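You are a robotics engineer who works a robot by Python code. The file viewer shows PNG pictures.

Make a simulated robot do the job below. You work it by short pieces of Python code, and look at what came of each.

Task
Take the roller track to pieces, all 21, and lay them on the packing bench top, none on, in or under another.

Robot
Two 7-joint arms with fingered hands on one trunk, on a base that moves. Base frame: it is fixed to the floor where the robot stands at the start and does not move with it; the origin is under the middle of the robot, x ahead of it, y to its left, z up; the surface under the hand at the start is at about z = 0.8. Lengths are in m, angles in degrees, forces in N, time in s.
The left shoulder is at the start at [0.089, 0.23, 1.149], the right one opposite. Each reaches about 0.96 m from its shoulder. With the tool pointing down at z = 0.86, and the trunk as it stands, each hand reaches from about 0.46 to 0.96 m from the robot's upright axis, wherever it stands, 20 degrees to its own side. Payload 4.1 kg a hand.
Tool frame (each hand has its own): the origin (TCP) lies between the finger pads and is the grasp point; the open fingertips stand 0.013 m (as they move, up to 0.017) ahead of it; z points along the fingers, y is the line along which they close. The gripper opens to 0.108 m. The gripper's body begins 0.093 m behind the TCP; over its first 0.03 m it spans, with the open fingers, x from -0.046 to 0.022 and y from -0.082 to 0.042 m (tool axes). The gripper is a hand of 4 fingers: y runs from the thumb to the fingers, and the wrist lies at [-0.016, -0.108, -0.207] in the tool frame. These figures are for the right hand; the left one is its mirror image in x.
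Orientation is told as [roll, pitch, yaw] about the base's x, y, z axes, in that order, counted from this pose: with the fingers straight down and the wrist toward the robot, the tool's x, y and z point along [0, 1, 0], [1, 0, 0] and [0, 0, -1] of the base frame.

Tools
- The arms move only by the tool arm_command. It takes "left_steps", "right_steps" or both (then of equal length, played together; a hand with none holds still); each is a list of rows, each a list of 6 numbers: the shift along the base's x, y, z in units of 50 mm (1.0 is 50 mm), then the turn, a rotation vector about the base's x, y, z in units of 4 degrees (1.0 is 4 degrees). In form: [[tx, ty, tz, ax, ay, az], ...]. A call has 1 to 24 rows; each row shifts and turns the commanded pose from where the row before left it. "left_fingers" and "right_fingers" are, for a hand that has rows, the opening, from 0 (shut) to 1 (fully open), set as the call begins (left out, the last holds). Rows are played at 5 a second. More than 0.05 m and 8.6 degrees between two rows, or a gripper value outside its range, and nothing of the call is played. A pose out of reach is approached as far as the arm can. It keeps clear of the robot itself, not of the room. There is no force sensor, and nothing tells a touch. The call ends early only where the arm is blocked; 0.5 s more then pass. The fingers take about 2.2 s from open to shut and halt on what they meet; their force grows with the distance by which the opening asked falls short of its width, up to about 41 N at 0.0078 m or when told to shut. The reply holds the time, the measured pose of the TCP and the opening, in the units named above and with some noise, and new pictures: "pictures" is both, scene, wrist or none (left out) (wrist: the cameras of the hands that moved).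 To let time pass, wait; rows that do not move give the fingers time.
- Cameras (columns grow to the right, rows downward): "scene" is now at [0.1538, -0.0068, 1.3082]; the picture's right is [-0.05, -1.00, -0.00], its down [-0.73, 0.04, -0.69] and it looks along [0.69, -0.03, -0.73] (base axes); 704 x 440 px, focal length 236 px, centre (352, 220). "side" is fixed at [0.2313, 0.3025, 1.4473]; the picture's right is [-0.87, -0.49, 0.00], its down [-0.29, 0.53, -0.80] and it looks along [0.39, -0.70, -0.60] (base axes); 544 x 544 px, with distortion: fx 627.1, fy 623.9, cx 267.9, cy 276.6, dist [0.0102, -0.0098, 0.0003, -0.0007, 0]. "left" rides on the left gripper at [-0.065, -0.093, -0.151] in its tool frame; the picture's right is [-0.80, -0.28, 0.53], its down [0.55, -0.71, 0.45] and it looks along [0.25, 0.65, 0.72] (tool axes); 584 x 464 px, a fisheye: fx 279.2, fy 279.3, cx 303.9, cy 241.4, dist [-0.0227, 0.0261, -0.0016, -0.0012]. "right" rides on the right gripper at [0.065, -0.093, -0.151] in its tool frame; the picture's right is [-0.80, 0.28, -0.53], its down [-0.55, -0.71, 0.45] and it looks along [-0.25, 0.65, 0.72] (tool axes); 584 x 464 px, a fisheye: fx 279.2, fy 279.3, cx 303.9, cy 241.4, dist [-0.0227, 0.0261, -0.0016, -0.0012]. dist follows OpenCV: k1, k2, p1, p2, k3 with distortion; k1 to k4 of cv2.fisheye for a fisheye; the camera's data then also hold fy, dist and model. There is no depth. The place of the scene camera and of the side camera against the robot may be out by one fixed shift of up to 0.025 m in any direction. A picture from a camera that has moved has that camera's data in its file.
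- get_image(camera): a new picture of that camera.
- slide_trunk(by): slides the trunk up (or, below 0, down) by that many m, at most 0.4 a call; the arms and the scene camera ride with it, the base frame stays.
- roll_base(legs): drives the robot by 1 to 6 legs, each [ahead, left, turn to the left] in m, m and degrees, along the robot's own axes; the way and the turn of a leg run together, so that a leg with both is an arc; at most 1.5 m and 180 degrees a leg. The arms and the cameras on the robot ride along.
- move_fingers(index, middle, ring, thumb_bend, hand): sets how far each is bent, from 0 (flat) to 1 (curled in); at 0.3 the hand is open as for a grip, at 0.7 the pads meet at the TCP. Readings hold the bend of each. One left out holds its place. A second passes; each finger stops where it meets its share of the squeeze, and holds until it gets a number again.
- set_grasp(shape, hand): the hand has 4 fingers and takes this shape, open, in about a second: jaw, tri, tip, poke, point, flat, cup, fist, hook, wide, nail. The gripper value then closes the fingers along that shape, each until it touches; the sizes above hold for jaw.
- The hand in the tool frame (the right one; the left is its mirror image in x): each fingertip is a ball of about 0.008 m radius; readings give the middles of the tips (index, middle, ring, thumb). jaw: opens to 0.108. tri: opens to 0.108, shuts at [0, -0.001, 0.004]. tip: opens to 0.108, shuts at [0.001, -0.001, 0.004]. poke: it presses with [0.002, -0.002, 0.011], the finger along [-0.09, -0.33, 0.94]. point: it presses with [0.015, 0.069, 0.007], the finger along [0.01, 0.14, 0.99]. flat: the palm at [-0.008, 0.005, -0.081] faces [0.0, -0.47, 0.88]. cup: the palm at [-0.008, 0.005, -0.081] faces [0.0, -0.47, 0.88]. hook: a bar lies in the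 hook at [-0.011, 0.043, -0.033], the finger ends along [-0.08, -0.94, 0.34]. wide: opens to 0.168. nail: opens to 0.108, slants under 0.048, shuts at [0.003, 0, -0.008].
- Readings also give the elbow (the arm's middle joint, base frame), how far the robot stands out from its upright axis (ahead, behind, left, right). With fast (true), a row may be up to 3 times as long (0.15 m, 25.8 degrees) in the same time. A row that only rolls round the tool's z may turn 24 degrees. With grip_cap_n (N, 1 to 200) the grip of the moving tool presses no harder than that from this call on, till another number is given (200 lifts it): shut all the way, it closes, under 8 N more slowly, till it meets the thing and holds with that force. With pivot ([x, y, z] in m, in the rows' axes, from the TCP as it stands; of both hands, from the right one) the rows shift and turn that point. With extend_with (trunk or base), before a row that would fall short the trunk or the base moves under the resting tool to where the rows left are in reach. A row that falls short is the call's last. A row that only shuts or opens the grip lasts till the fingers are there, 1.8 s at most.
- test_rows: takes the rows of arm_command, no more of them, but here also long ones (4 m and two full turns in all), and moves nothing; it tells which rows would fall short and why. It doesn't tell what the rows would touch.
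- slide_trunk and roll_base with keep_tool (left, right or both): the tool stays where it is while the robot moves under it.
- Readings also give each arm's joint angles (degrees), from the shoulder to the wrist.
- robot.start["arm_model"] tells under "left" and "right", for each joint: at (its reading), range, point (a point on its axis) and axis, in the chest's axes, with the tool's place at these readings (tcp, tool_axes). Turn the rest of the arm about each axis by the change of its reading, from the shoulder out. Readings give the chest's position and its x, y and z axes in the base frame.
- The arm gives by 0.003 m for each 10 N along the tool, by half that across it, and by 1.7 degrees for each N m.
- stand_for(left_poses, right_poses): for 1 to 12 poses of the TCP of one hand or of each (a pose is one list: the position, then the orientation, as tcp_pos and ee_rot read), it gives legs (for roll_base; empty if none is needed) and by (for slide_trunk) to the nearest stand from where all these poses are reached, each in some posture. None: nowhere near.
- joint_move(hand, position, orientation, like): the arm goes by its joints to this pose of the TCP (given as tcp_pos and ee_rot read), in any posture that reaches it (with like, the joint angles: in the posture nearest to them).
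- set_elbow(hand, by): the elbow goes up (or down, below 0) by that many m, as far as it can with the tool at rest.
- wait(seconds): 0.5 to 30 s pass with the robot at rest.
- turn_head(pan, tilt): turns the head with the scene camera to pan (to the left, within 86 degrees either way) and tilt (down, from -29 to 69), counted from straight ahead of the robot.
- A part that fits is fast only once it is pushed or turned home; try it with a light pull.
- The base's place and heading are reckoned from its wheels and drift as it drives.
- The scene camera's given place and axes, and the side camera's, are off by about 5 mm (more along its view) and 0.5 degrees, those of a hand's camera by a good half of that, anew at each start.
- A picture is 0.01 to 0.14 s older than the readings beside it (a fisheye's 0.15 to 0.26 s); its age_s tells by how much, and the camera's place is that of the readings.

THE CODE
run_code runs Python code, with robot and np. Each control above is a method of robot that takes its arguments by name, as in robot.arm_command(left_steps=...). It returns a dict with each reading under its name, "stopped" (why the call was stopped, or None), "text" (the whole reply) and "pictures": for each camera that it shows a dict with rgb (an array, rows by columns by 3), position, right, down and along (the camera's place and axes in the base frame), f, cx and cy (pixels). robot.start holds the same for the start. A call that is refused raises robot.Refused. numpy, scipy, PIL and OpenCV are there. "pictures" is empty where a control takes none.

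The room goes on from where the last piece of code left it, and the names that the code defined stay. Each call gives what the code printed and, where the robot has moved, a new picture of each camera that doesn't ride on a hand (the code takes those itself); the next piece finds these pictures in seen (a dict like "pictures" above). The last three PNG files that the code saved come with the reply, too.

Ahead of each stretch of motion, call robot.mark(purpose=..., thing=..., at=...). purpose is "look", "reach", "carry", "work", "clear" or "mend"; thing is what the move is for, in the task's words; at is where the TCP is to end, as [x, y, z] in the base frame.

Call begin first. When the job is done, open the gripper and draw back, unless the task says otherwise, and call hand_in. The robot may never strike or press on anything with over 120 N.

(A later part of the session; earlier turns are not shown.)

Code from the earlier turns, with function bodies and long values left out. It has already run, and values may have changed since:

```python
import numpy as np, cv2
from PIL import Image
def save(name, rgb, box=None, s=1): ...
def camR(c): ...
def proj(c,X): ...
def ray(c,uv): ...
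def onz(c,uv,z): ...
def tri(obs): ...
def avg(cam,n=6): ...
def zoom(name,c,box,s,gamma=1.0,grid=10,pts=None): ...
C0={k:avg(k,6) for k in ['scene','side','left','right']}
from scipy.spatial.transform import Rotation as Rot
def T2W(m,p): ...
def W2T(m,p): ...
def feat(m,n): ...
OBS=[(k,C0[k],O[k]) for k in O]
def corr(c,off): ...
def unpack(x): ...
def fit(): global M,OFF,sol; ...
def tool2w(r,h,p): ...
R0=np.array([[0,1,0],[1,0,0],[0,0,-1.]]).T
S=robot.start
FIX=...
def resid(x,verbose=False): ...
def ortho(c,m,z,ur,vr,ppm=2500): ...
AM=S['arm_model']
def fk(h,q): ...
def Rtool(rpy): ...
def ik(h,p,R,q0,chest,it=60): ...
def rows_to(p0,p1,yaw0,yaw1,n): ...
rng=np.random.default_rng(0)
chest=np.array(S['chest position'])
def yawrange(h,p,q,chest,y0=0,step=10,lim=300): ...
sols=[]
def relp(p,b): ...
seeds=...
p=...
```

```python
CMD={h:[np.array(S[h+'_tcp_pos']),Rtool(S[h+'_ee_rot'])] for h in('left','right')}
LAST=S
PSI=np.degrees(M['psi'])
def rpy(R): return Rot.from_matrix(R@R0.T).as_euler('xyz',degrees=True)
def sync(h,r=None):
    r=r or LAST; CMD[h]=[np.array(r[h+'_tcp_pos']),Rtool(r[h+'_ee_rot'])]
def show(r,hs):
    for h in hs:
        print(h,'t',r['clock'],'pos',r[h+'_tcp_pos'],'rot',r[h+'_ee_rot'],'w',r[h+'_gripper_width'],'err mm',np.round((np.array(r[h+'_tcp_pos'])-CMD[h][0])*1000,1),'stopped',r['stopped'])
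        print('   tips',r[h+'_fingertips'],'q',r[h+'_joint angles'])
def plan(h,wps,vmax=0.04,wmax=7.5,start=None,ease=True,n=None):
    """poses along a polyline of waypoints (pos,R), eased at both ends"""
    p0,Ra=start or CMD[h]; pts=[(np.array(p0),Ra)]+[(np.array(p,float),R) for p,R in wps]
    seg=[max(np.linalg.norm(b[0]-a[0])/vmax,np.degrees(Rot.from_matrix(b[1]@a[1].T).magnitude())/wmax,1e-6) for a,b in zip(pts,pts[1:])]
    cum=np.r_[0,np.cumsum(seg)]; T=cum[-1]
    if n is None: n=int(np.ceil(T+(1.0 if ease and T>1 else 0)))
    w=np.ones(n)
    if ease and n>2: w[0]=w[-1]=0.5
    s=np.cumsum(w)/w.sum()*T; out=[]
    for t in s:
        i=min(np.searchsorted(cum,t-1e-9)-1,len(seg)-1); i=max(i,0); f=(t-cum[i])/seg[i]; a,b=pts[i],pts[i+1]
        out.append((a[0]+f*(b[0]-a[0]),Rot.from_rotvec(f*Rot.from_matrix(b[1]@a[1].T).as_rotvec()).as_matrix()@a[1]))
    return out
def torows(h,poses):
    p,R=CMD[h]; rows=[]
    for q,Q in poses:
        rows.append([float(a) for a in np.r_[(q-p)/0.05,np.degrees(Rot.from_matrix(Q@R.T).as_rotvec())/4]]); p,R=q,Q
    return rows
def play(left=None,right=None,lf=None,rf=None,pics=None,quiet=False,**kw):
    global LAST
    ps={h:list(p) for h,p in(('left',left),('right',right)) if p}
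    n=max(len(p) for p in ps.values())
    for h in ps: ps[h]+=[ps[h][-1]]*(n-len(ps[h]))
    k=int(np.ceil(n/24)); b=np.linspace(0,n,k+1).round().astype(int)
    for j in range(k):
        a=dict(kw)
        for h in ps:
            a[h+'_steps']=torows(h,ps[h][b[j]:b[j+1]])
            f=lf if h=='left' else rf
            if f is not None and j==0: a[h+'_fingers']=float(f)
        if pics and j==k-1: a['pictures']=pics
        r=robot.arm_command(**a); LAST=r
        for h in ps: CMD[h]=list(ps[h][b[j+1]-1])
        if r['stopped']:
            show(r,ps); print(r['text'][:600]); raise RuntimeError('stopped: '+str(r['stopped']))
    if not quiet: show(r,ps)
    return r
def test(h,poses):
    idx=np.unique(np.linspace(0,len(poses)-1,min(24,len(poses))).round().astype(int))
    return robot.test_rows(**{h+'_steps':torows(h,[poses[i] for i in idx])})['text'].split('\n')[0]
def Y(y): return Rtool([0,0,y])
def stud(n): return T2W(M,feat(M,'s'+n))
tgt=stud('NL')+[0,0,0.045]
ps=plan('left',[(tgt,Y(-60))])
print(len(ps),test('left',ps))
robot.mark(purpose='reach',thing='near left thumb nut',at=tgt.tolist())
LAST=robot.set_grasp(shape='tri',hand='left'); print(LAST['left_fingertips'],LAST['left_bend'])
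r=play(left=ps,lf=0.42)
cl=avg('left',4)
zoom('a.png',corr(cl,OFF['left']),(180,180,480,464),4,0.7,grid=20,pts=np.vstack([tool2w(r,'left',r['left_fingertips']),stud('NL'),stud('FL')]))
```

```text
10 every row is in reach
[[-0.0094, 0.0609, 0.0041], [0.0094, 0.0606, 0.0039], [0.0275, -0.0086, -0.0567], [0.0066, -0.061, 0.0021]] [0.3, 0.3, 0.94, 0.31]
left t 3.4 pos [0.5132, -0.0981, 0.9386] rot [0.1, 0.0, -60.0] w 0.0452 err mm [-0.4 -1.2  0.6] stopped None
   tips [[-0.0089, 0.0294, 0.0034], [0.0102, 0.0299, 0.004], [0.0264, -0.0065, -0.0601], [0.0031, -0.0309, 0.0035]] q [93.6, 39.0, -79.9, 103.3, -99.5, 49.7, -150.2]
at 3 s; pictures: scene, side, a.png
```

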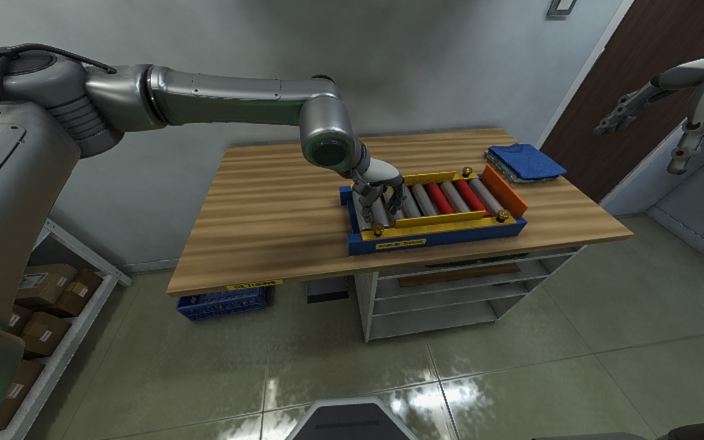

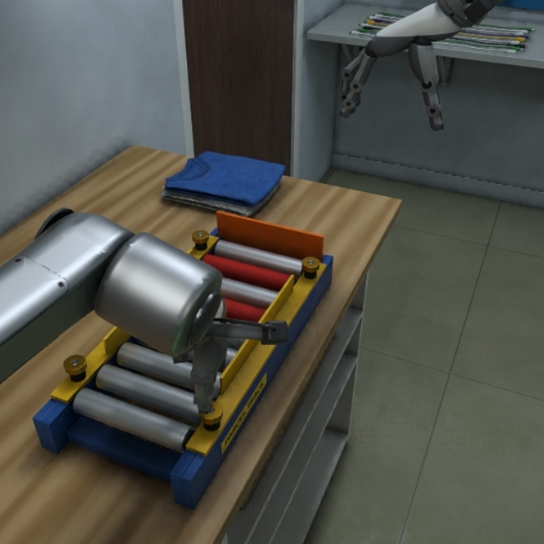

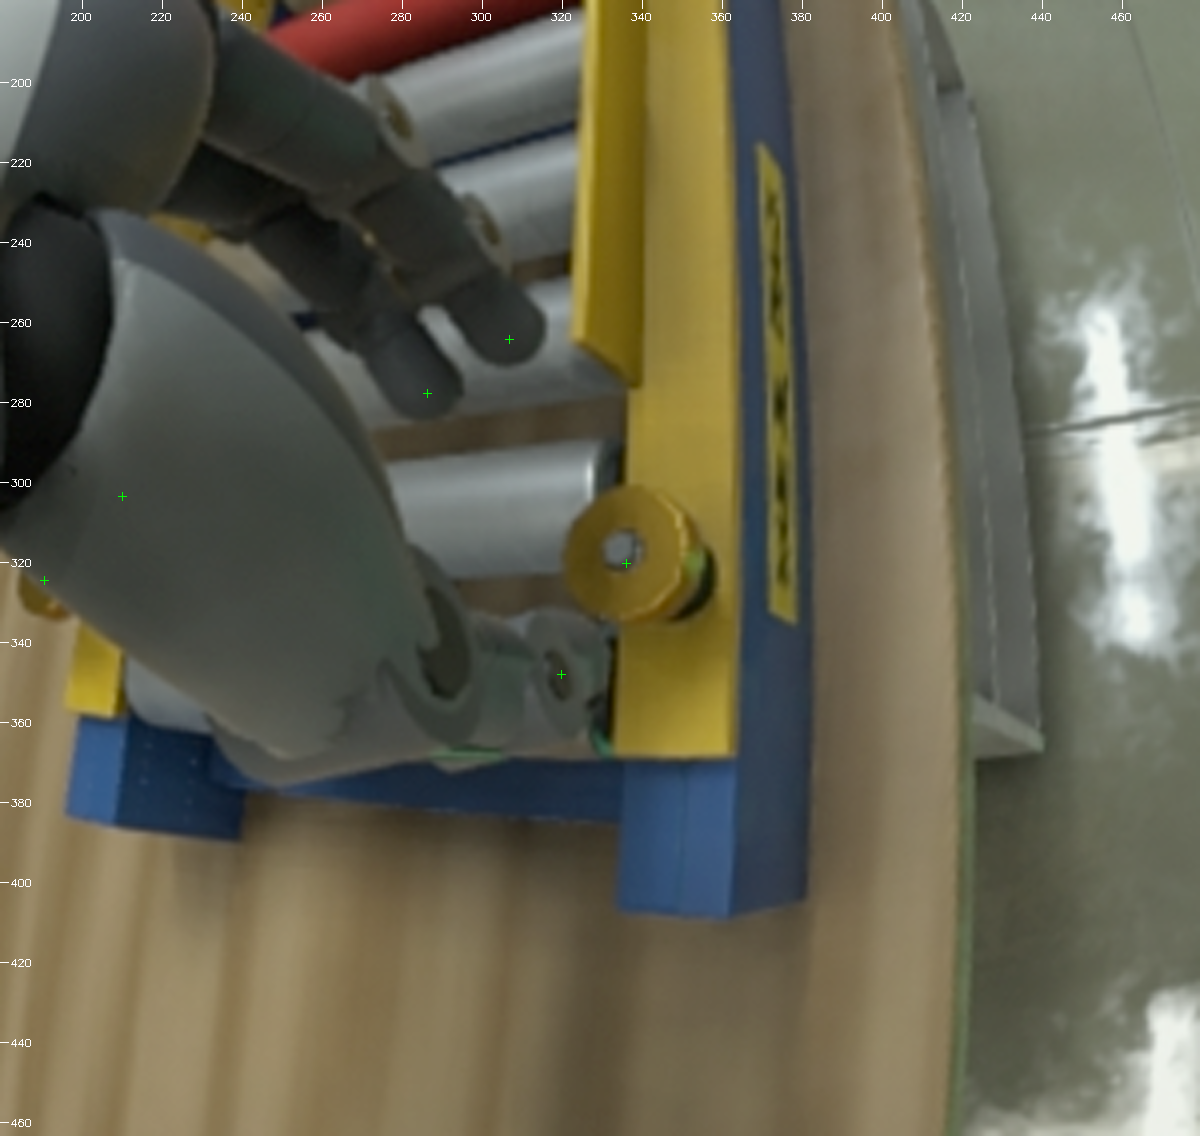

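```python
OBS.append(('left',cl,{'sNL':(334.5,316.5),'gNLo':(363,368),'gNLi':(332.8,368.5),'rNLot':(362.3,409.3),'rNLit':(333.8,407),'rNLob':(381.5,404),'rFLot':(196,383.3),'rFLit':(208.8,386),'rFLib':(240,389.5),'gFLo':(196,357.5),'fNL':(324,264.5)}))
t=tool2w(r,'left',r['left_fingertips'])
FIX+= [('left',cl,t[0],(305,260.8)),('left',cl,t[1],(285,274))]
fit()
print('cam in tool',(cl['position']-np.array(r['left_tcp_pos']))@Rtool(r['left_ee_rot']))
print('cam in tool',(C0['left']['position']-np.array(S['left_tcp_pos']))@Rtool(S['left_ee_rot']))
print(r['chest position'],r['robot x, y, heading'])
def circ(c,r,z=None,n=24):
    a=np.linspace(0,2*np.pi,n,endpoint=False); c=np.array(c,float)
    return np.stack([c[0]+r*np.cos(a),c[1]+r*np.sin(a),np.full(n,c[2] if z is None else z)],1)
s=stud('NL')
zoom('a.png',corr(C0['side'],OFF['side']),(185,390,235,440),18,0.6,pts=np.vstack([circ(s,0.0145,s[2]-0.002,12),circ(s,0.0145,s[2]-0.012,12)[5:11],circ(s,0.01,M['zb']+M['H']+M['tg'],12)[5:11]]))
zoom('b.png',corr(C0['scene'],OFF['scene']),(350,168,378,196),30,0.6)
```

```text
side rms 0.33 {}
left rms 0.31 {}
right rms 0.38 {}
scene rms 0.27 {}
left rms 0.43 {'gNLo': [-1.3, 0.3]}
left [ 0.8 -1.1]; left [ 0.3 -1.3]; left [-0.7 -0.9]; left [-3.7 -1.7]; right [-0.3  0.7]; right [-1.2 -0.4]; right [ 2.1 -0.3]; side [0.2 0.1]; side [-0.5  0.7]; side [-0.3  0.4]; side [0.4 0.1]; side [ 0.4 -0.1]; scene [-0.  -0.8]; scene [-0.7 -0.7]; scene [0.4 0.4]; scene [0.2 0.6]; left [1.  2.2]; left [0.5 2.5]; 
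{'cx': (np.float64(0.6232), np.float64(0.001)), 'cy': (np.float64(-0.2488), np.float64(0.0007)), 'psi': (np.float64(0.0896), np.float64(0.0021)), 'zb': (np.float64(0.8056), np.float64(0.0015)), 'Wo': (np.float64(0.1088), np.float64(0.0004)), 'Wi': (np.float64(0.083), np.float64(0.0003)), 'L': (np.float64(0.2341), np.float64(0.0006)), 'H': (np.float64(0.0545), np.float64(0.0005)), 'Lg': (np.float64(0.1997), np.float64(0.0005)), 'tg': (np.float64(0.006), np.float64(0.0004)), 'Lf': (np.float64(0.1145), np.float64(0.0004)), 'Hf': (np.float64(0.091), np.float64(0.0007)), 'Uf': (np.float64(0.0851), np.float64(0.0004)), 'Ls': (np.float64(0.1606), np.float64(0.0004)), 'Us': (np.float64(0.0957), np.float64(0.0004)), 'Hs': (np.float64(0.0882), np.float64(0.0006)), 'Ve': (np.float64(0.2186), np.float64(0.0008)), 'We': (np.float64(0.0948), np.float64(0.0005)), 'He': (np.float64(0.0992), np.float64(0.0008))}
scene [11.3  4.1 -9.6] [-0.18  0.07  0.21]
side [13.6 -0.1  1.6] [0.27 0.15 0.14]
left [ 0.8 -1.   6. ] [ 0.05  0.15 -0.04]
right [ 3.9  3.8 -6.3] [ 0.12 -0.11 -0.45]
sFL [ 0.7041 -0.0803  0.8938]
sNL [ 0.5135 -0.0974  0.8938]
sFR [ 0.7328 -0.4002  0.8938]
sNR [ 0.5423 -0.4174  0.8938]
cam in tool [-0.06509897 -0.09258621 -0.15191385]
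cam in tool [-0.06546764 -0.09532911 -0.1518    ]
[0.003, -0.0012, 1.1184] [0.0021, 0.0021, -0.1]
at 3 s; pictures: a.png, b.png
```

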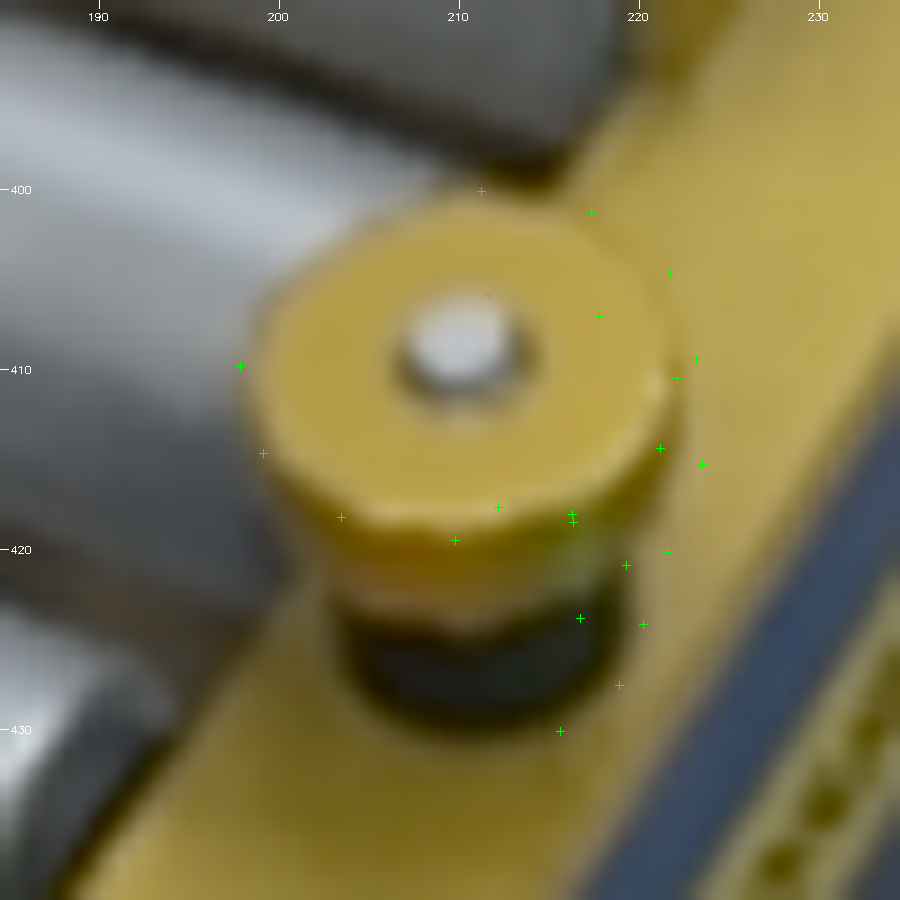

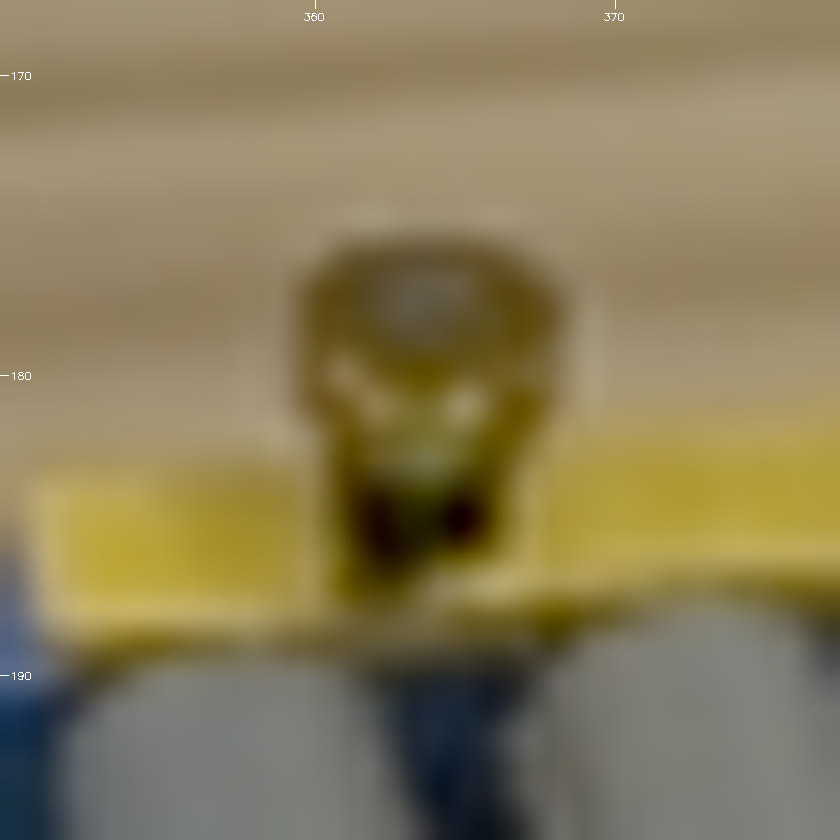

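```python
ZN=0.8905
tgt=stud('NL'); tgt[2]=ZN
robot.mark(purpose='reach',thing='near left thumb nut',at=tgt.tolist())
r=play(left=plan('left',[(tgt,Y(-60))],vmax=0.02))
c1=avg('left',3)
def nutview(h,c,r,s,name=None,sc=6,extra=()):
    cc=corr(c,OFF[h]); u,v=proj(cc,r[h+'_tcp_pos'])[0].round().astype(int)
    return zoom(name,cc,(u-60,v-70,u+60,v+60),sc,0.7,grid=20,pts=np.vstack([tool2w(r,h,r[h+'_fingertips']),s]+list(extra)))
a=nutview('left',c1,r,stud('NL'),sc=5)
r=play(left=[tuple(CMD['left'])],lf=0.0,grip_cap_n=15)
c2=avg('left',3)
b=nutview('left',c2,r,stud('NL'),sc=5)
Image.fromarray(np.hstack([a,b])).save('a.png')
```

```text
left t 5.2 pos [0.5152, -0.0987, 0.8903] rot [0.0, 0.0, -59.9] w 0.0456 err mm [ 1.7 -1.3 -0.2] stopped None
   tips [[-0.0111, 0.0298, 0.0037], [0.0102, 0.0299, 0.004], [0.0264, -0.0065, -0.0601], [0.0031, -0.0309, 0.0035]] q [89.9, 37.2, -82.1, 103.3, -105.5, 47.4, -147.7]
left t 6.9 pos [0.5148, -0.0986, 0.8905] rot [0.0, 0.0, -59.9] w 0.0206 err mm [ 1.3 -1.2  0. ] stopped None
   tips [[-0.0098, 0.0148, 0.0051], [0.0095, 0.0175, 0.0041], [0.0264, -0.0065, -0.0601], [0.0014, -0.021, 0.0031]] q [89.9, 37.3, -82.1, 103.5, -105.6, 47.4, -147.6]
at 7 s; pictures: scene, side, a.png
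```

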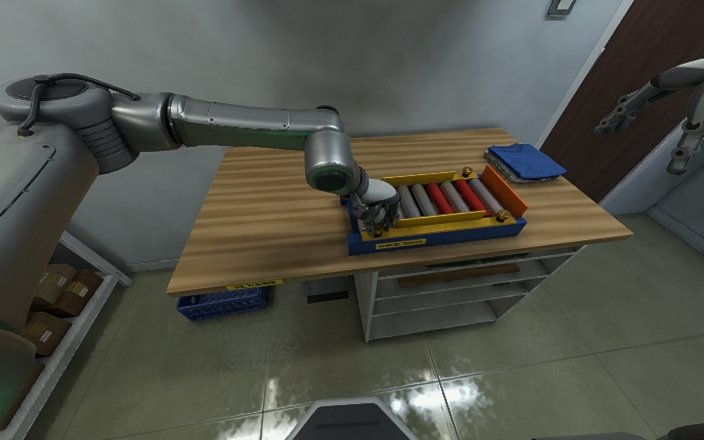

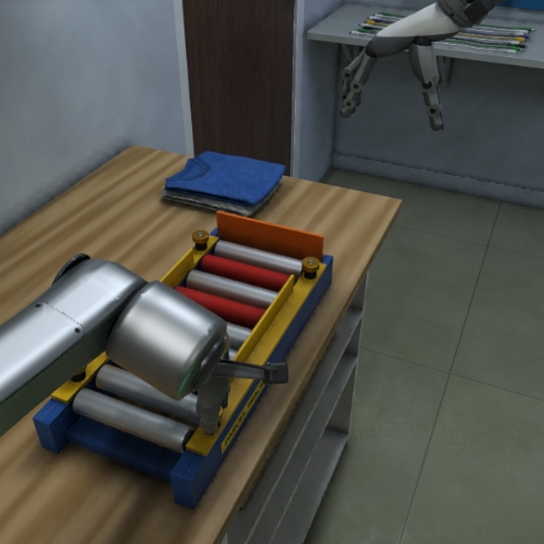

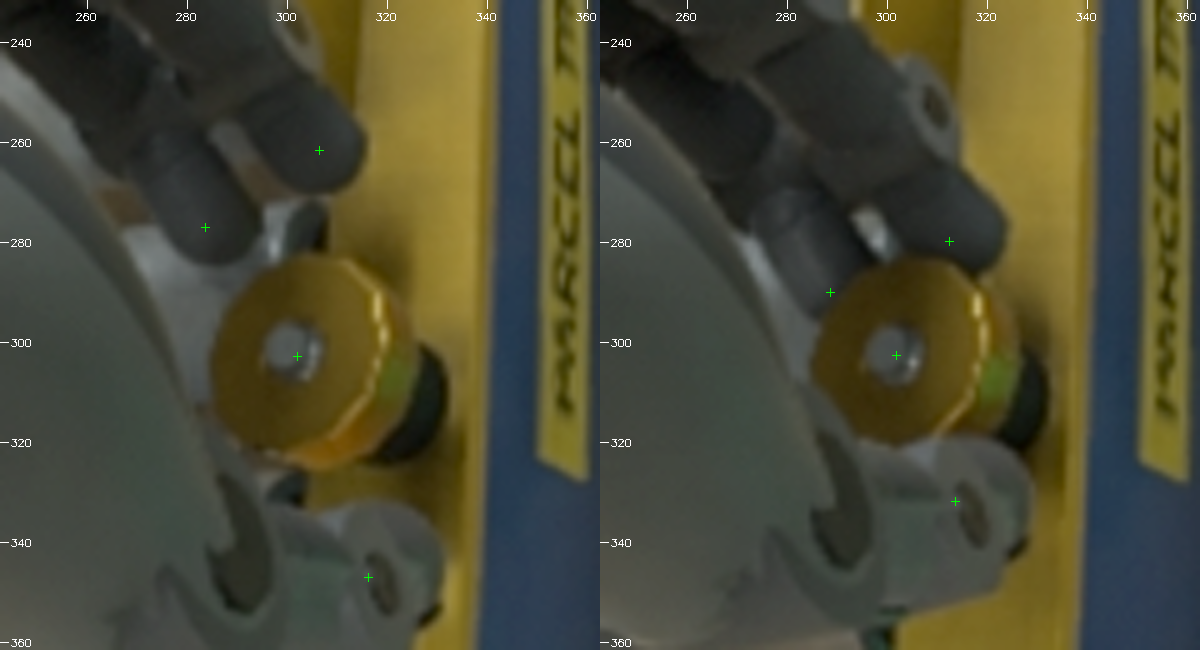

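```python
def twist(h,y0,y1,dz=0,step=22,p=None):
    p0=CMD[h][0] if p is None else p; n=int(np.ceil(abs(y1-y0)/step))+1
    w=np.ones(n); w[0]=w[-1]=0.5; s=np.cumsum(w)/w.sum()
    return [(p0+[0,0,dz*f],Y(y0+(y1-y0)*f)) for f in s]
robot.mark(purpose='work',thing='near left thumb nut',at=CMD['left'][0].tolist())
r=play(left=twist('left',-60,30,step=18))
c3=avg('left',3)
a=nutview('left',c3,r,stud('NL'),sc=5)
Image.fromarray(np.hstack([b,a])).save('a.png')
cs=avg('side',3)
Image.fromarray(np.hstack([zoom(None,C0['side'],(20,330,250,520),2.6,0.7,grid=20),zoom(None,cs,(20,330,250,520),2.6,0.7,grid=20)])).save('b.png')
```

```text
left t 8.6 pos [0.5145, -0.0979, 0.8912] rot [-0.3, 0.0, 29.9] w 0.0202 err mm [ 1.  -0.5  0.7] stopped None
   tips [[-0.0099, 0.0162, 0.0047], [0.0101, 0.0171, 0.0034], [0.0273, -0.0055, -0.0708], [0.0014, -0.0182, 0.0016]] q [100.8, 16.7, -85.1, 94.7, -110.6, 99.0, -52.6]
at 9 s; pictures: scene, side, a.png, b.png
```

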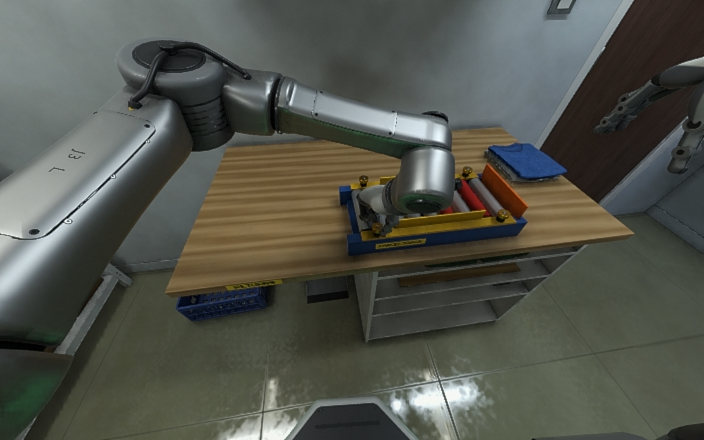

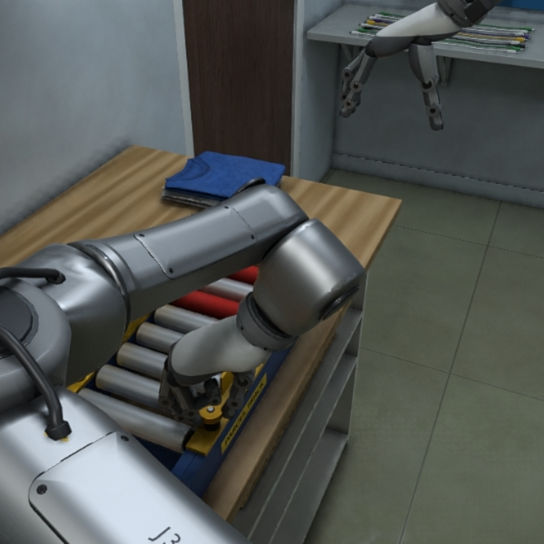

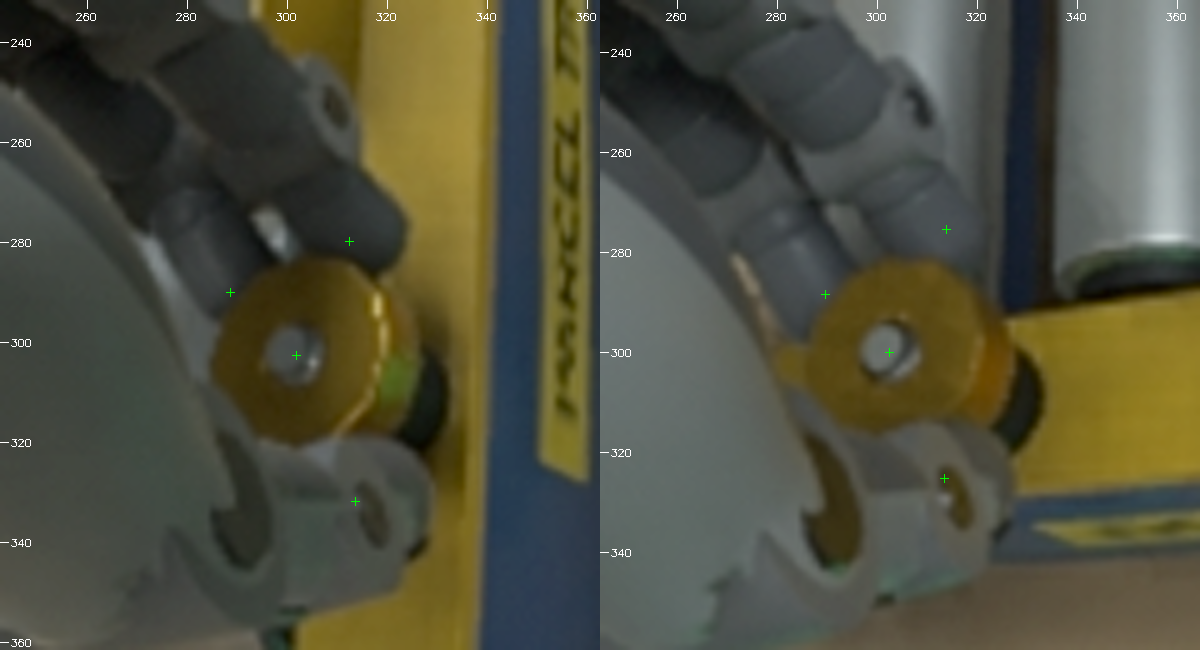

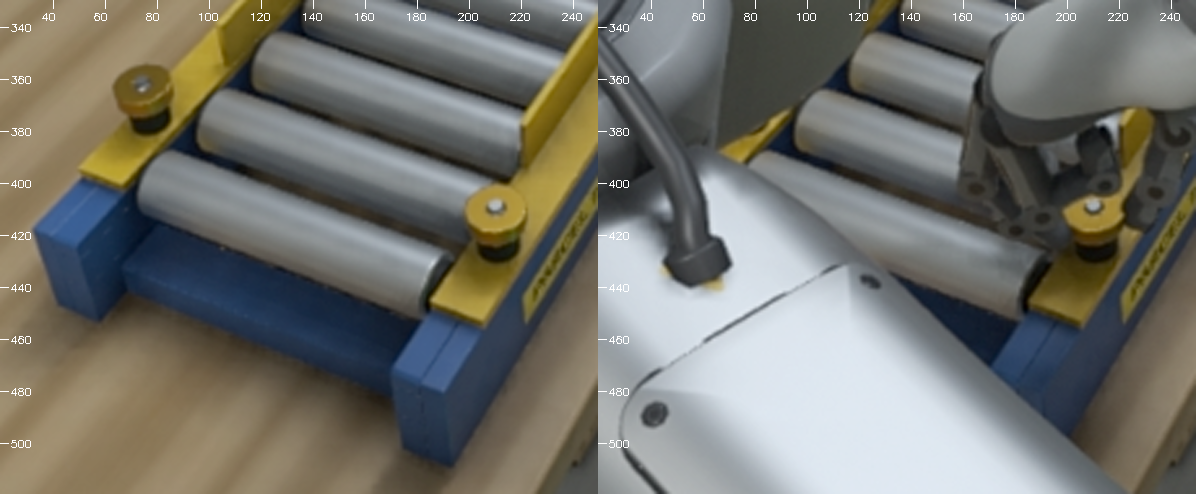

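```python
CMD['left'][0]=CMD['left'][0]+np.array([0.0010,-0.0010,0.0002])
q=np.array(r['left_joint angles']); p=CMD['left'][0]
for y in range(30,331,15):
    q,e=ik('left',p,Y(y),q,chest,30); f=fk('left',q)
    print(y,np.round(q).astype(int),round(e,4),'elbow',np.round(f[2][3]+chest,2))
q=np.array(r['left_joint angles'])
for y in range(30,-181,-15):
    q,e=ik('left',p,Y(y),q,chest,30); f=fk('left',q)
    print(y,np.round(q).astype(int),round(e,4),'elbow',np.round(f[2][3]+chest,2))
print(test('left',twist('left',30,300)))
```

```text
30 [ 110   15  -97   92 -101   87  -50] 0.0 elbow [0.45 0.15 1.26]
45 [ 114   11 -103   86  -90   87  -42] 0.0 elbow [0.44 0.12 1.27]
60 [ 116    8 -106   79  -80   90  -34] 0.0 elbow [0.43 0.1  1.27]
75 [ 115    6 -109   72  -71   93  -27] 0.0 elbow [0.43 0.09 1.26]
90 [ 114    4 -111   66  -64   97  -19] 0.0 elbow [0.43 0.08 1.25]
105 [ 112    4 -112   61  -57  100  -10] 0.0 elbow [0.43 0.08 1.23]
120 [ 109    4 -112   56  -50  102    0] 0.0 elbow [0.44 0.09 1.22]
135 [ 107    5 -111   54  -45  102   12] 0.0 elbow [0.45 0.1  1.21]
150 [ 104    7 -109   53  -41  101   25] 0.0 elbow [0.45 0.12 1.19]
165 [ 101   11 -106   55  -38   97   38] 0.0 elbow [0.46 0.14 1.18]
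180 [  98   15 -102   58  -37   91   52] 0.0 elbow [0.47 0.17 1.17]
195 [ 95  19 -99  63 -37  83  65] 0.0 elbow [0.47 0.2  1.17]
210 [ 93  23 -95  69 -39  74  79] 0.0 elbow [0.47 0.24 1.16]
225 [ 91  28 -93  75 -41  64  93] 0.0 elbow [0.47 0.27 1.16]
240 [ 91  32 -93  82 -45  54 108] 0.0 elbow [0.47 0.29 1.16]
255 [ 94  35 -98  89 -47  41 124] 0.0 elbow [0.46 0.31 1.19]
270 [ 102   36 -109   95  -46   26  139] 0.0 elbow [0.46 0.3  1.24]
285 [ 115   32 -126  103  -28    6  142] 0.0 elbow [0.44 0.26 1.31]
300 [ 122   29 -133  114    4  -12  127] 0.0 elbow [0.42 0.23 1.34]
315 [ 116   31 -123  122   32  -33  110] 0.0 elbow [0.43 0.25 1.32]
330 [ 105   32 -108  125   43  -56  107] 0.0 elbow [0.46 0.27 1.25]
30 [ 110   15  -97   92 -101   87  -50] 0.0 elbow [0.45 0.15 1.26]
15 [ 113   18 -100   98 -105   77  -59] 0.0 elbow [0.44 0.16 1.28]
0 [ 112   22  -99  103 -110   70  -69] 0.0 elbow [0.45 0.19 1.28]
-15 [ 110   26  -98  106 -115   62  -81] 0.0 elbow [0.45 0.22 1.28]
-30 [ 107   31  -97  107 -116   54  -97] 0.0 elbow [0.45 0.26 1.26]
-45 [ 105   34  -97  105 -112   43 -117] 0.0 elbow [0.45 0.28 1.26]
-60 [ 103   36  -99  102  -99   33 -144] 0.0 elbow [0.45 0.3  1.25]
-75 [  88   37  -84   97  -89   42 -170] 0.0382 elbow [0.46 0.33 1.16]
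-90 [  74   32  -65   90  -87   59 -170] 0.1713 elbow [0.46 0.33 1.07]
-105 [  68   24  -53   81  -87   74 -170] 0.278 elbow [0.45 0.29 1.02]
-120 [  67   16  -47   71  -87   87 -170] 0.3722 elbow [0.45 0.24 1.  ]
-135 [  70    9  -44   58  -87   97 -170] 0.4642 elbow [0.45 0.19 1.01]
-150 [  76    2  -45   43  -88  104 -170] 0.5646 elbow [0.45 0.14 1.04]
-165 [  87   -9  -50   13  -89  110 -170] 0.7155 elbow [0.42 0.05 1.08]
-180 [  92  -17  -53    4  -89  111 -170] 0.7939 elbow [0.39 0.   1.1 ]
every row is in reach
at 9 s; pictures: scene, side
```

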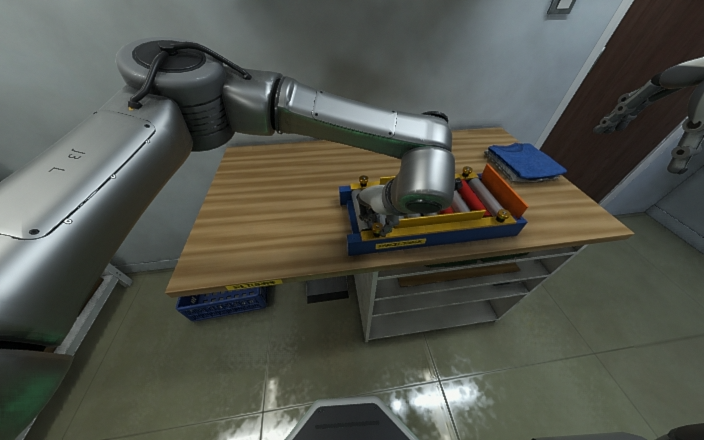

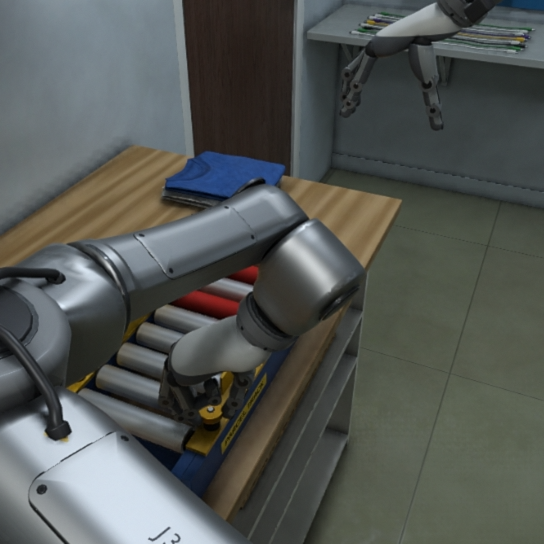

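```python
pc=stud('NL'); pc[2]=ZN+0.0003
ps=[(pc,Y(38))]+twist('left',38,240,step=20,p=pc)
r=play(left=ps)
c4=avg('left',4)
b=nutview('left',c4,r,stud('NL'),sc=5)
Image.fromarray(np.hstack([a,b])).save('a.png')
cs=avg('scene',4)
Image.fromarray(np.hstack([zoom(None,C0['scene'],(340,190,420,260),7,0.7,grid=20),zoom(None,cs,(340,190,420,260),7,0.7,grid=20)])).save('b.png')
```

```text
left t 11.7 pos [0.5118, -0.0974, 0.8921] rot [-0.2, 0.2, -120.2] w 0.0198 err mm [-1.7  0.   1.3] stopped None
   tips [[-0.0091, 0.0129, 0.0045], [0.0099, 0.016, 0.0044], [0.0273, -0.0055, -0.0708], [0.0009, -0.02, 0.0037]] q [95.7, 32.6, -100.6, 85.1, -37.3, 49.0, 104.2]
at 12 s; pictures: scene, side, a.png, b.png
```

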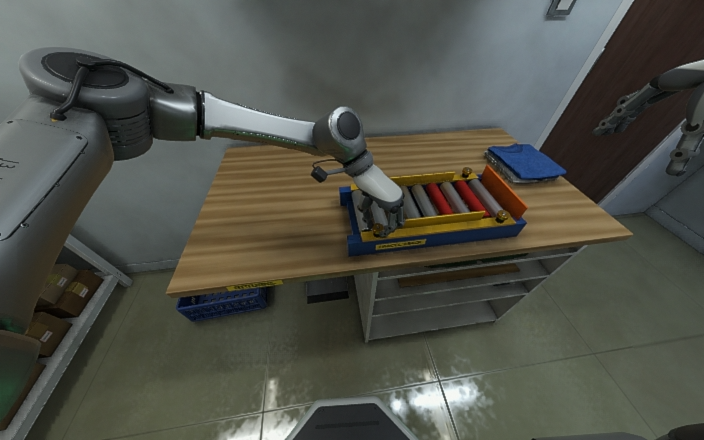

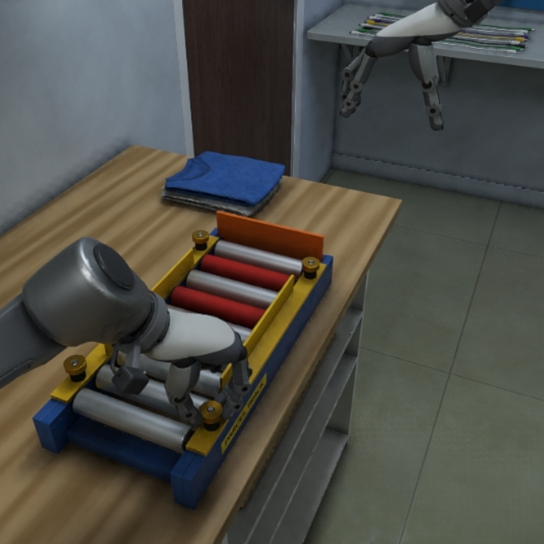

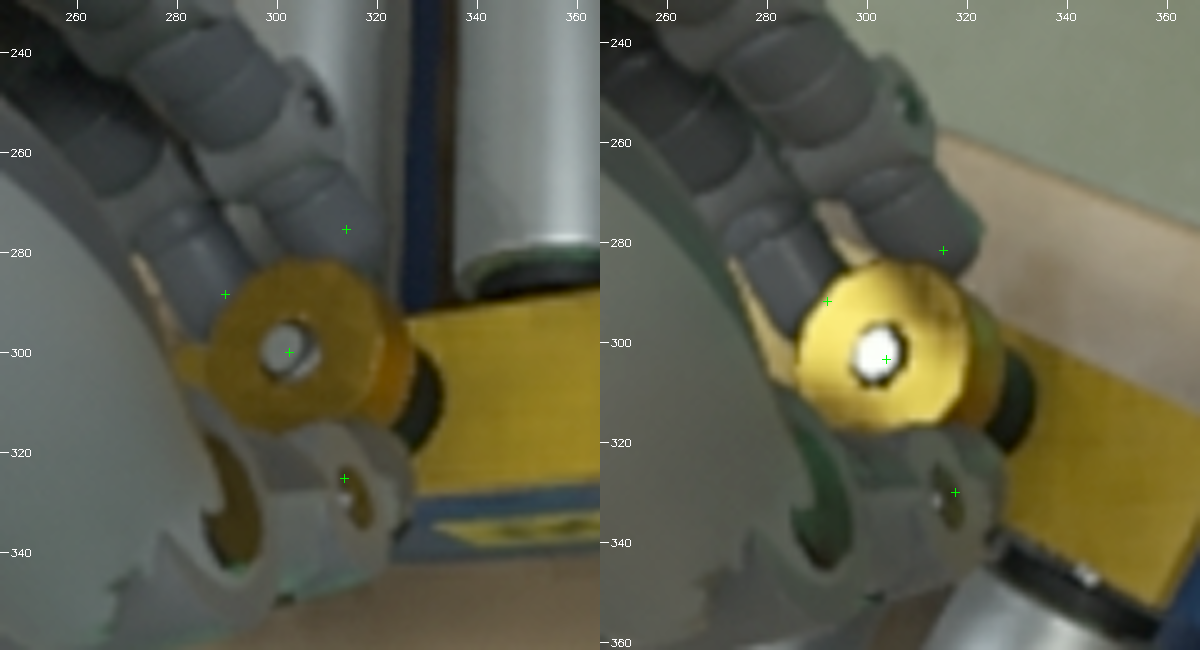

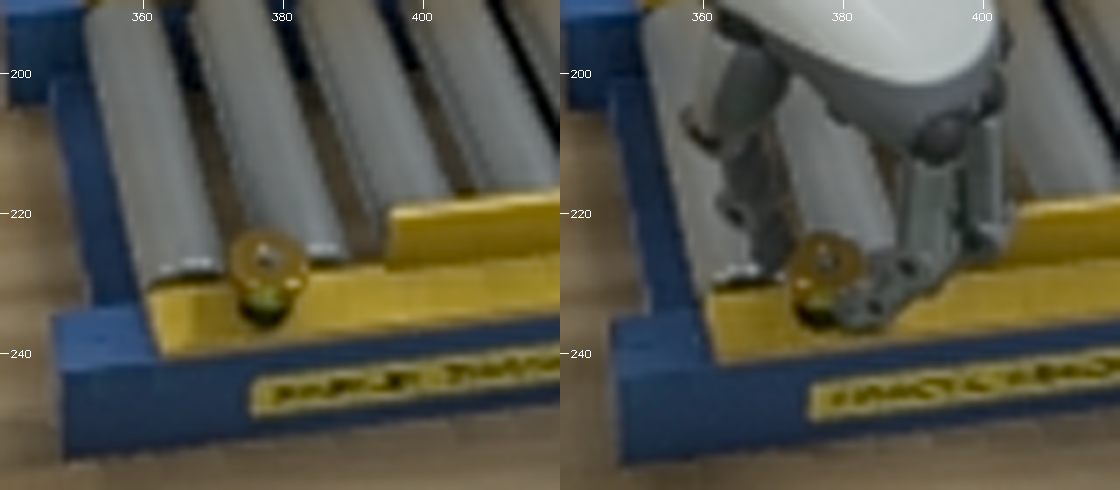

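```python
cs=avg('side',10)
Image.fromarray(np.hstack([zoom(None,C0['side'],(190,392,230,437),14,0.7,grid=5),zoom(None,cs,(190,392,230,437),14,0.7,grid=5)])).save('a.png')
Image.fromarray(np.hstack([zoom(None,c,(280,278,340,330),7,0.7,grid=10) for c in (c2,c3,c4)])).save('b.png')
```

```text
at 12 s; pictures: a.png, b.png
```

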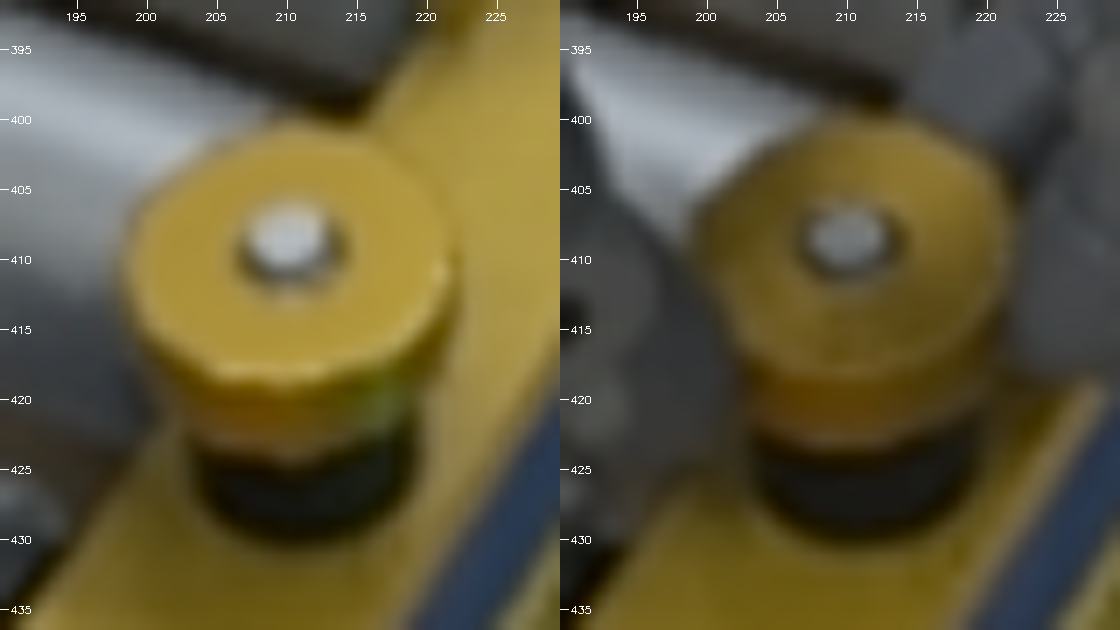

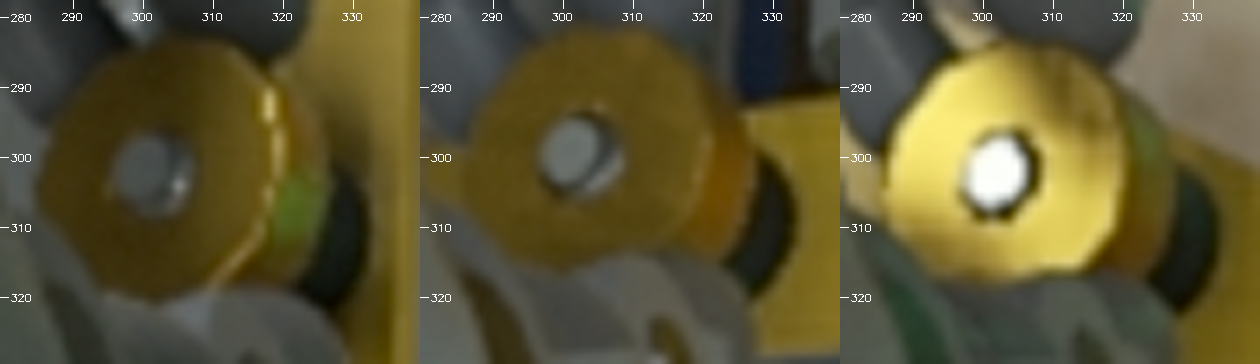

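```python
p=stud('NR'); p[2]=ZN
q,e=ik('right',p,Y(0),[42,98,-60,132,49,-48,67],chest,100); qa=q.copy()
for y in range(0,241,15):
    q,e=ik('right',p,Y(y),q,chest,30); print(y,np.round(q).astype(int),round(e,4),'elbow',np.round(fk('right',q)[2][3]+chest,2))
q=qa.copy()
for y in range(0,-136,-15):
    q,e=ik('right',p,Y(y),q,chest,30); print(y,np.round(q).astype(int),round(e,4),'elbow',np.round(fk('right',q)[2][3]+chest,2))
print('other')
q,e=ik('right',p,Y(0),[52,98,-60,112,-106,45,-141],chest,100)
for y in range(0,-361,-15):
    q,e=ik('right',p,Y(y),q,chest,30); print(y,np.round(q).astype(int),round(e,4),'elbow',np.round(fk('right',q)[2][3]+chest,2))
```

```text
0 [ 36  97 -53 131  49 -49  65] 0.0 elbow [ 0.15 -0.61  1.17]
15 [ 37  99 -53 129  61 -39  44] 0.0 elbow [ 0.15 -0.61  1.18]
30 [ 40  99 -54 125  82 -36  15] 0.0 elbow [ 0.15 -0.61  1.19]
45 [ 42  97 -51 119 103 -40 -15] 0.0 elbow [ 0.16 -0.61  1.18]
60 [ 41  93 -45 112 116 -51 -38] 0.0 elbow [ 0.18 -0.61  1.16]
75 [ 40  87 -39 106 120 -65 -54] 0.0 elbow [ 0.2  -0.6   1.13]
90 [ 41  82 -36 100 122 -78 -66] 0.0 elbow [ 0.22 -0.59  1.11]
105 [ 46  78 -38  95 123 -89 -78] 0.0 elbow [ 0.25 -0.58  1.1 ]
120 [ 53  76 -45  91 124 -96 -91] 0.0 elbow [ 0.27 -0.57  1.11]
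135 [  61   74  -55   89  125 -102 -104] 0.0 elbow [ 0.3  -0.56  1.13]
150 [  69   73  -67   88  126 -105 -117] 0.0 elbow [ 0.32 -0.54  1.15]
165 [  76   72  -77   89  124 -106 -130] 0.0 elbow [ 0.33 -0.53  1.17]
180 [  82   71  -86   92  121 -107 -142] 0.0 elbow [ 0.34 -0.52  1.19]
195 [  86   70  -92   97  116 -107 -153] 0.0 elbow [ 0.35 -0.51  1.2 ]
210 [  89   70  -96  102  110 -106 -164] 0.0 elbow [ 0.35 -0.51  1.22]
225 [  88   71  -96  108  102 -106 -170] 0.0166 elbow [ 0.34 -0.51  1.21]
240 [  89   73  -99  115   93 -104 -170] 0.0688 elbow [ 0.33 -0.52  1.22]
0 [ 36  97 -53 131  49 -49  65] 0.0 elbow [ 0.15 -0.61  1.17]
-15 [ 36  93 -51 133  45 -63  81] 0.0 elbow [ 0.17 -0.61  1.15]
-30 [ 39  89 -52 134  44 -78  95] 0.0 elbow [ 0.19 -0.61  1.13]
-45 [ 45  85 -57 134  46 -90 109] 0.0 elbow [ 0.22 -0.6   1.13]
-60 [ 54  82 -65 132  51 -99 124] 0.0 elbow [ 0.25 -0.59  1.13]
-75 [  65   80  -75  130   60 -104  139] 0.0 elbow [ 0.27 -0.57  1.16]
-90 [  77   78  -86  126   72 -105  154] 0.0 elbow [ 0.3  -0.55  1.18]
-105 [  87   75  -97  120   83 -103  167] 0.0 elbow [ 0.32 -0.53  1.21]
-120 [  98   71 -110  114   96  -98  170] 0.034 elbow [ 0.34 -0.5   1.25]
-135 [ 118   56 -143  106  119  -77  170] 0.0387 elbow [ 0.37 -0.41  1.34]
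other
0 [  59   98  -69  112 -106   43 -140] 0.0 elbow [ 0.17 -0.6   1.21]
-15 [  61   96  -68  115 -116   56 -117] 0.0 elbow [ 0.19 -0.6   1.2 ]
-30 [  64   92  -68  117 -121   69 -100] 0.0 elbow [ 0.21 -0.59  1.2 ]
-45 [  69   88  -71  116 -122   81  -85] 0.0 elbow [ 0.24 -0.58  1.19]
-60 [  75   84  -78  113 -119   89  -71] 0.0 elbow [ 0.27 -0.57  1.2 ]
-75 [  83   80  -88  109 -114   94  -58] 0.0 elbow [ 0.29 -0.55  1.21]
-90 [  90   76  -97  103 -106   97  -45] 0.0 elbow [ 0.32 -0.53  1.23]
-105 [  94   72 -104   97  -97   98  -35] 0.0 elbow [ 0.33 -0.51  1.24]
-120 [  95   70 -108   91  -88   99  -26] 0.0 elbow [ 0.35 -0.5   1.24]
-135 [  95   68 -110   84  -80  101  -17] 0.0 elbow [ 0.36 -0.49  1.24]
-150 [  94   67 -111   79  -72  102   -8] 0.0 elbow [ 0.36 -0.49  1.23]
-165 [  92   67 -111   74  -65  103    1] 0.0 elbow [ 0.36 -0.5   1.22]
-180 [  89   68 -109   71  -58  103   12] 0.0 elbow [ 0.35 -0.5   1.21]
-195 [  86   70 -106   69  -53  101   23] 0.0 elbow [ 0.35 -0.51  1.2 ]
-210 [  82   72 -102   69  -48   98   34] 0.0 elbow [ 0.33 -0.53  1.19]
-225 [ 78  75 -98  70 -44  93  46] 0.0 elbow [ 0.31 -0.54  1.18]
-240 [ 74  79 -93  73 -41  87  58] 0.0 elbow [ 0.29 -0.56  1.18]
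-255 [ 70  83 -89  77 -39  78  70] 0.0 elbow [ 0.27 -0.57  1.17]
-270 [ 66  87 -85  83 -38  69  82] 0.0 elbow [ 0.24 -0.59  1.17]
-285 [ 63  91 -83  88 -39  58  95] 0.0 elbow [ 0.21 -0.6   1.18]
-300 [ 61  94 -82  94 -42  47 109] 0.0 elbow [ 0.19 -0.6   1.19]
-315 [ 62  97 -84  99 -49  37 128] 0.0 elbow [ 0.18 -0.6   1.2 ]
-330 [ 68  99 -89 104 -64  30 154] 0.0 elbow [ 0.17 -0.6   1.21]
-345 [ 76  99 -94 107 -86  31 170] 0.1026 elbow [ 0.17 -0.6   1.23]
-360 [  66   97  -75  110 -105   43  170] 0.2615 elbow [ 0.18 -0.6   1.21]
at 12 s; pictures: none, as the robot has not moved
```

```python
csc=avg('scene',6)
t=tool2w(r,'left',r['left_fingertips'])
def gridpts(r,h,x):
    return tool2w(r,h,[[x,y,z] for y in np.arange(-0.06,0.061,0.02) for z in np.arange(0,-0.061,-0.02)])
zoom('a.png',corr(cs,OFF['side']),(140,320,270,440),8,0.6,pts=np.vstack([t]))
zoom('b.png',corr(csc,OFF['scene']),(345,185,415,250),14,0.6,pts=np.vstack([t]))
zoom('c.png',corr(c4,OFF['left']),(200,180,360,380),5,0.6,pts=np.vstack([t]))
```

```text
at 12 s; pictures: a.png, b.png, c.png
```

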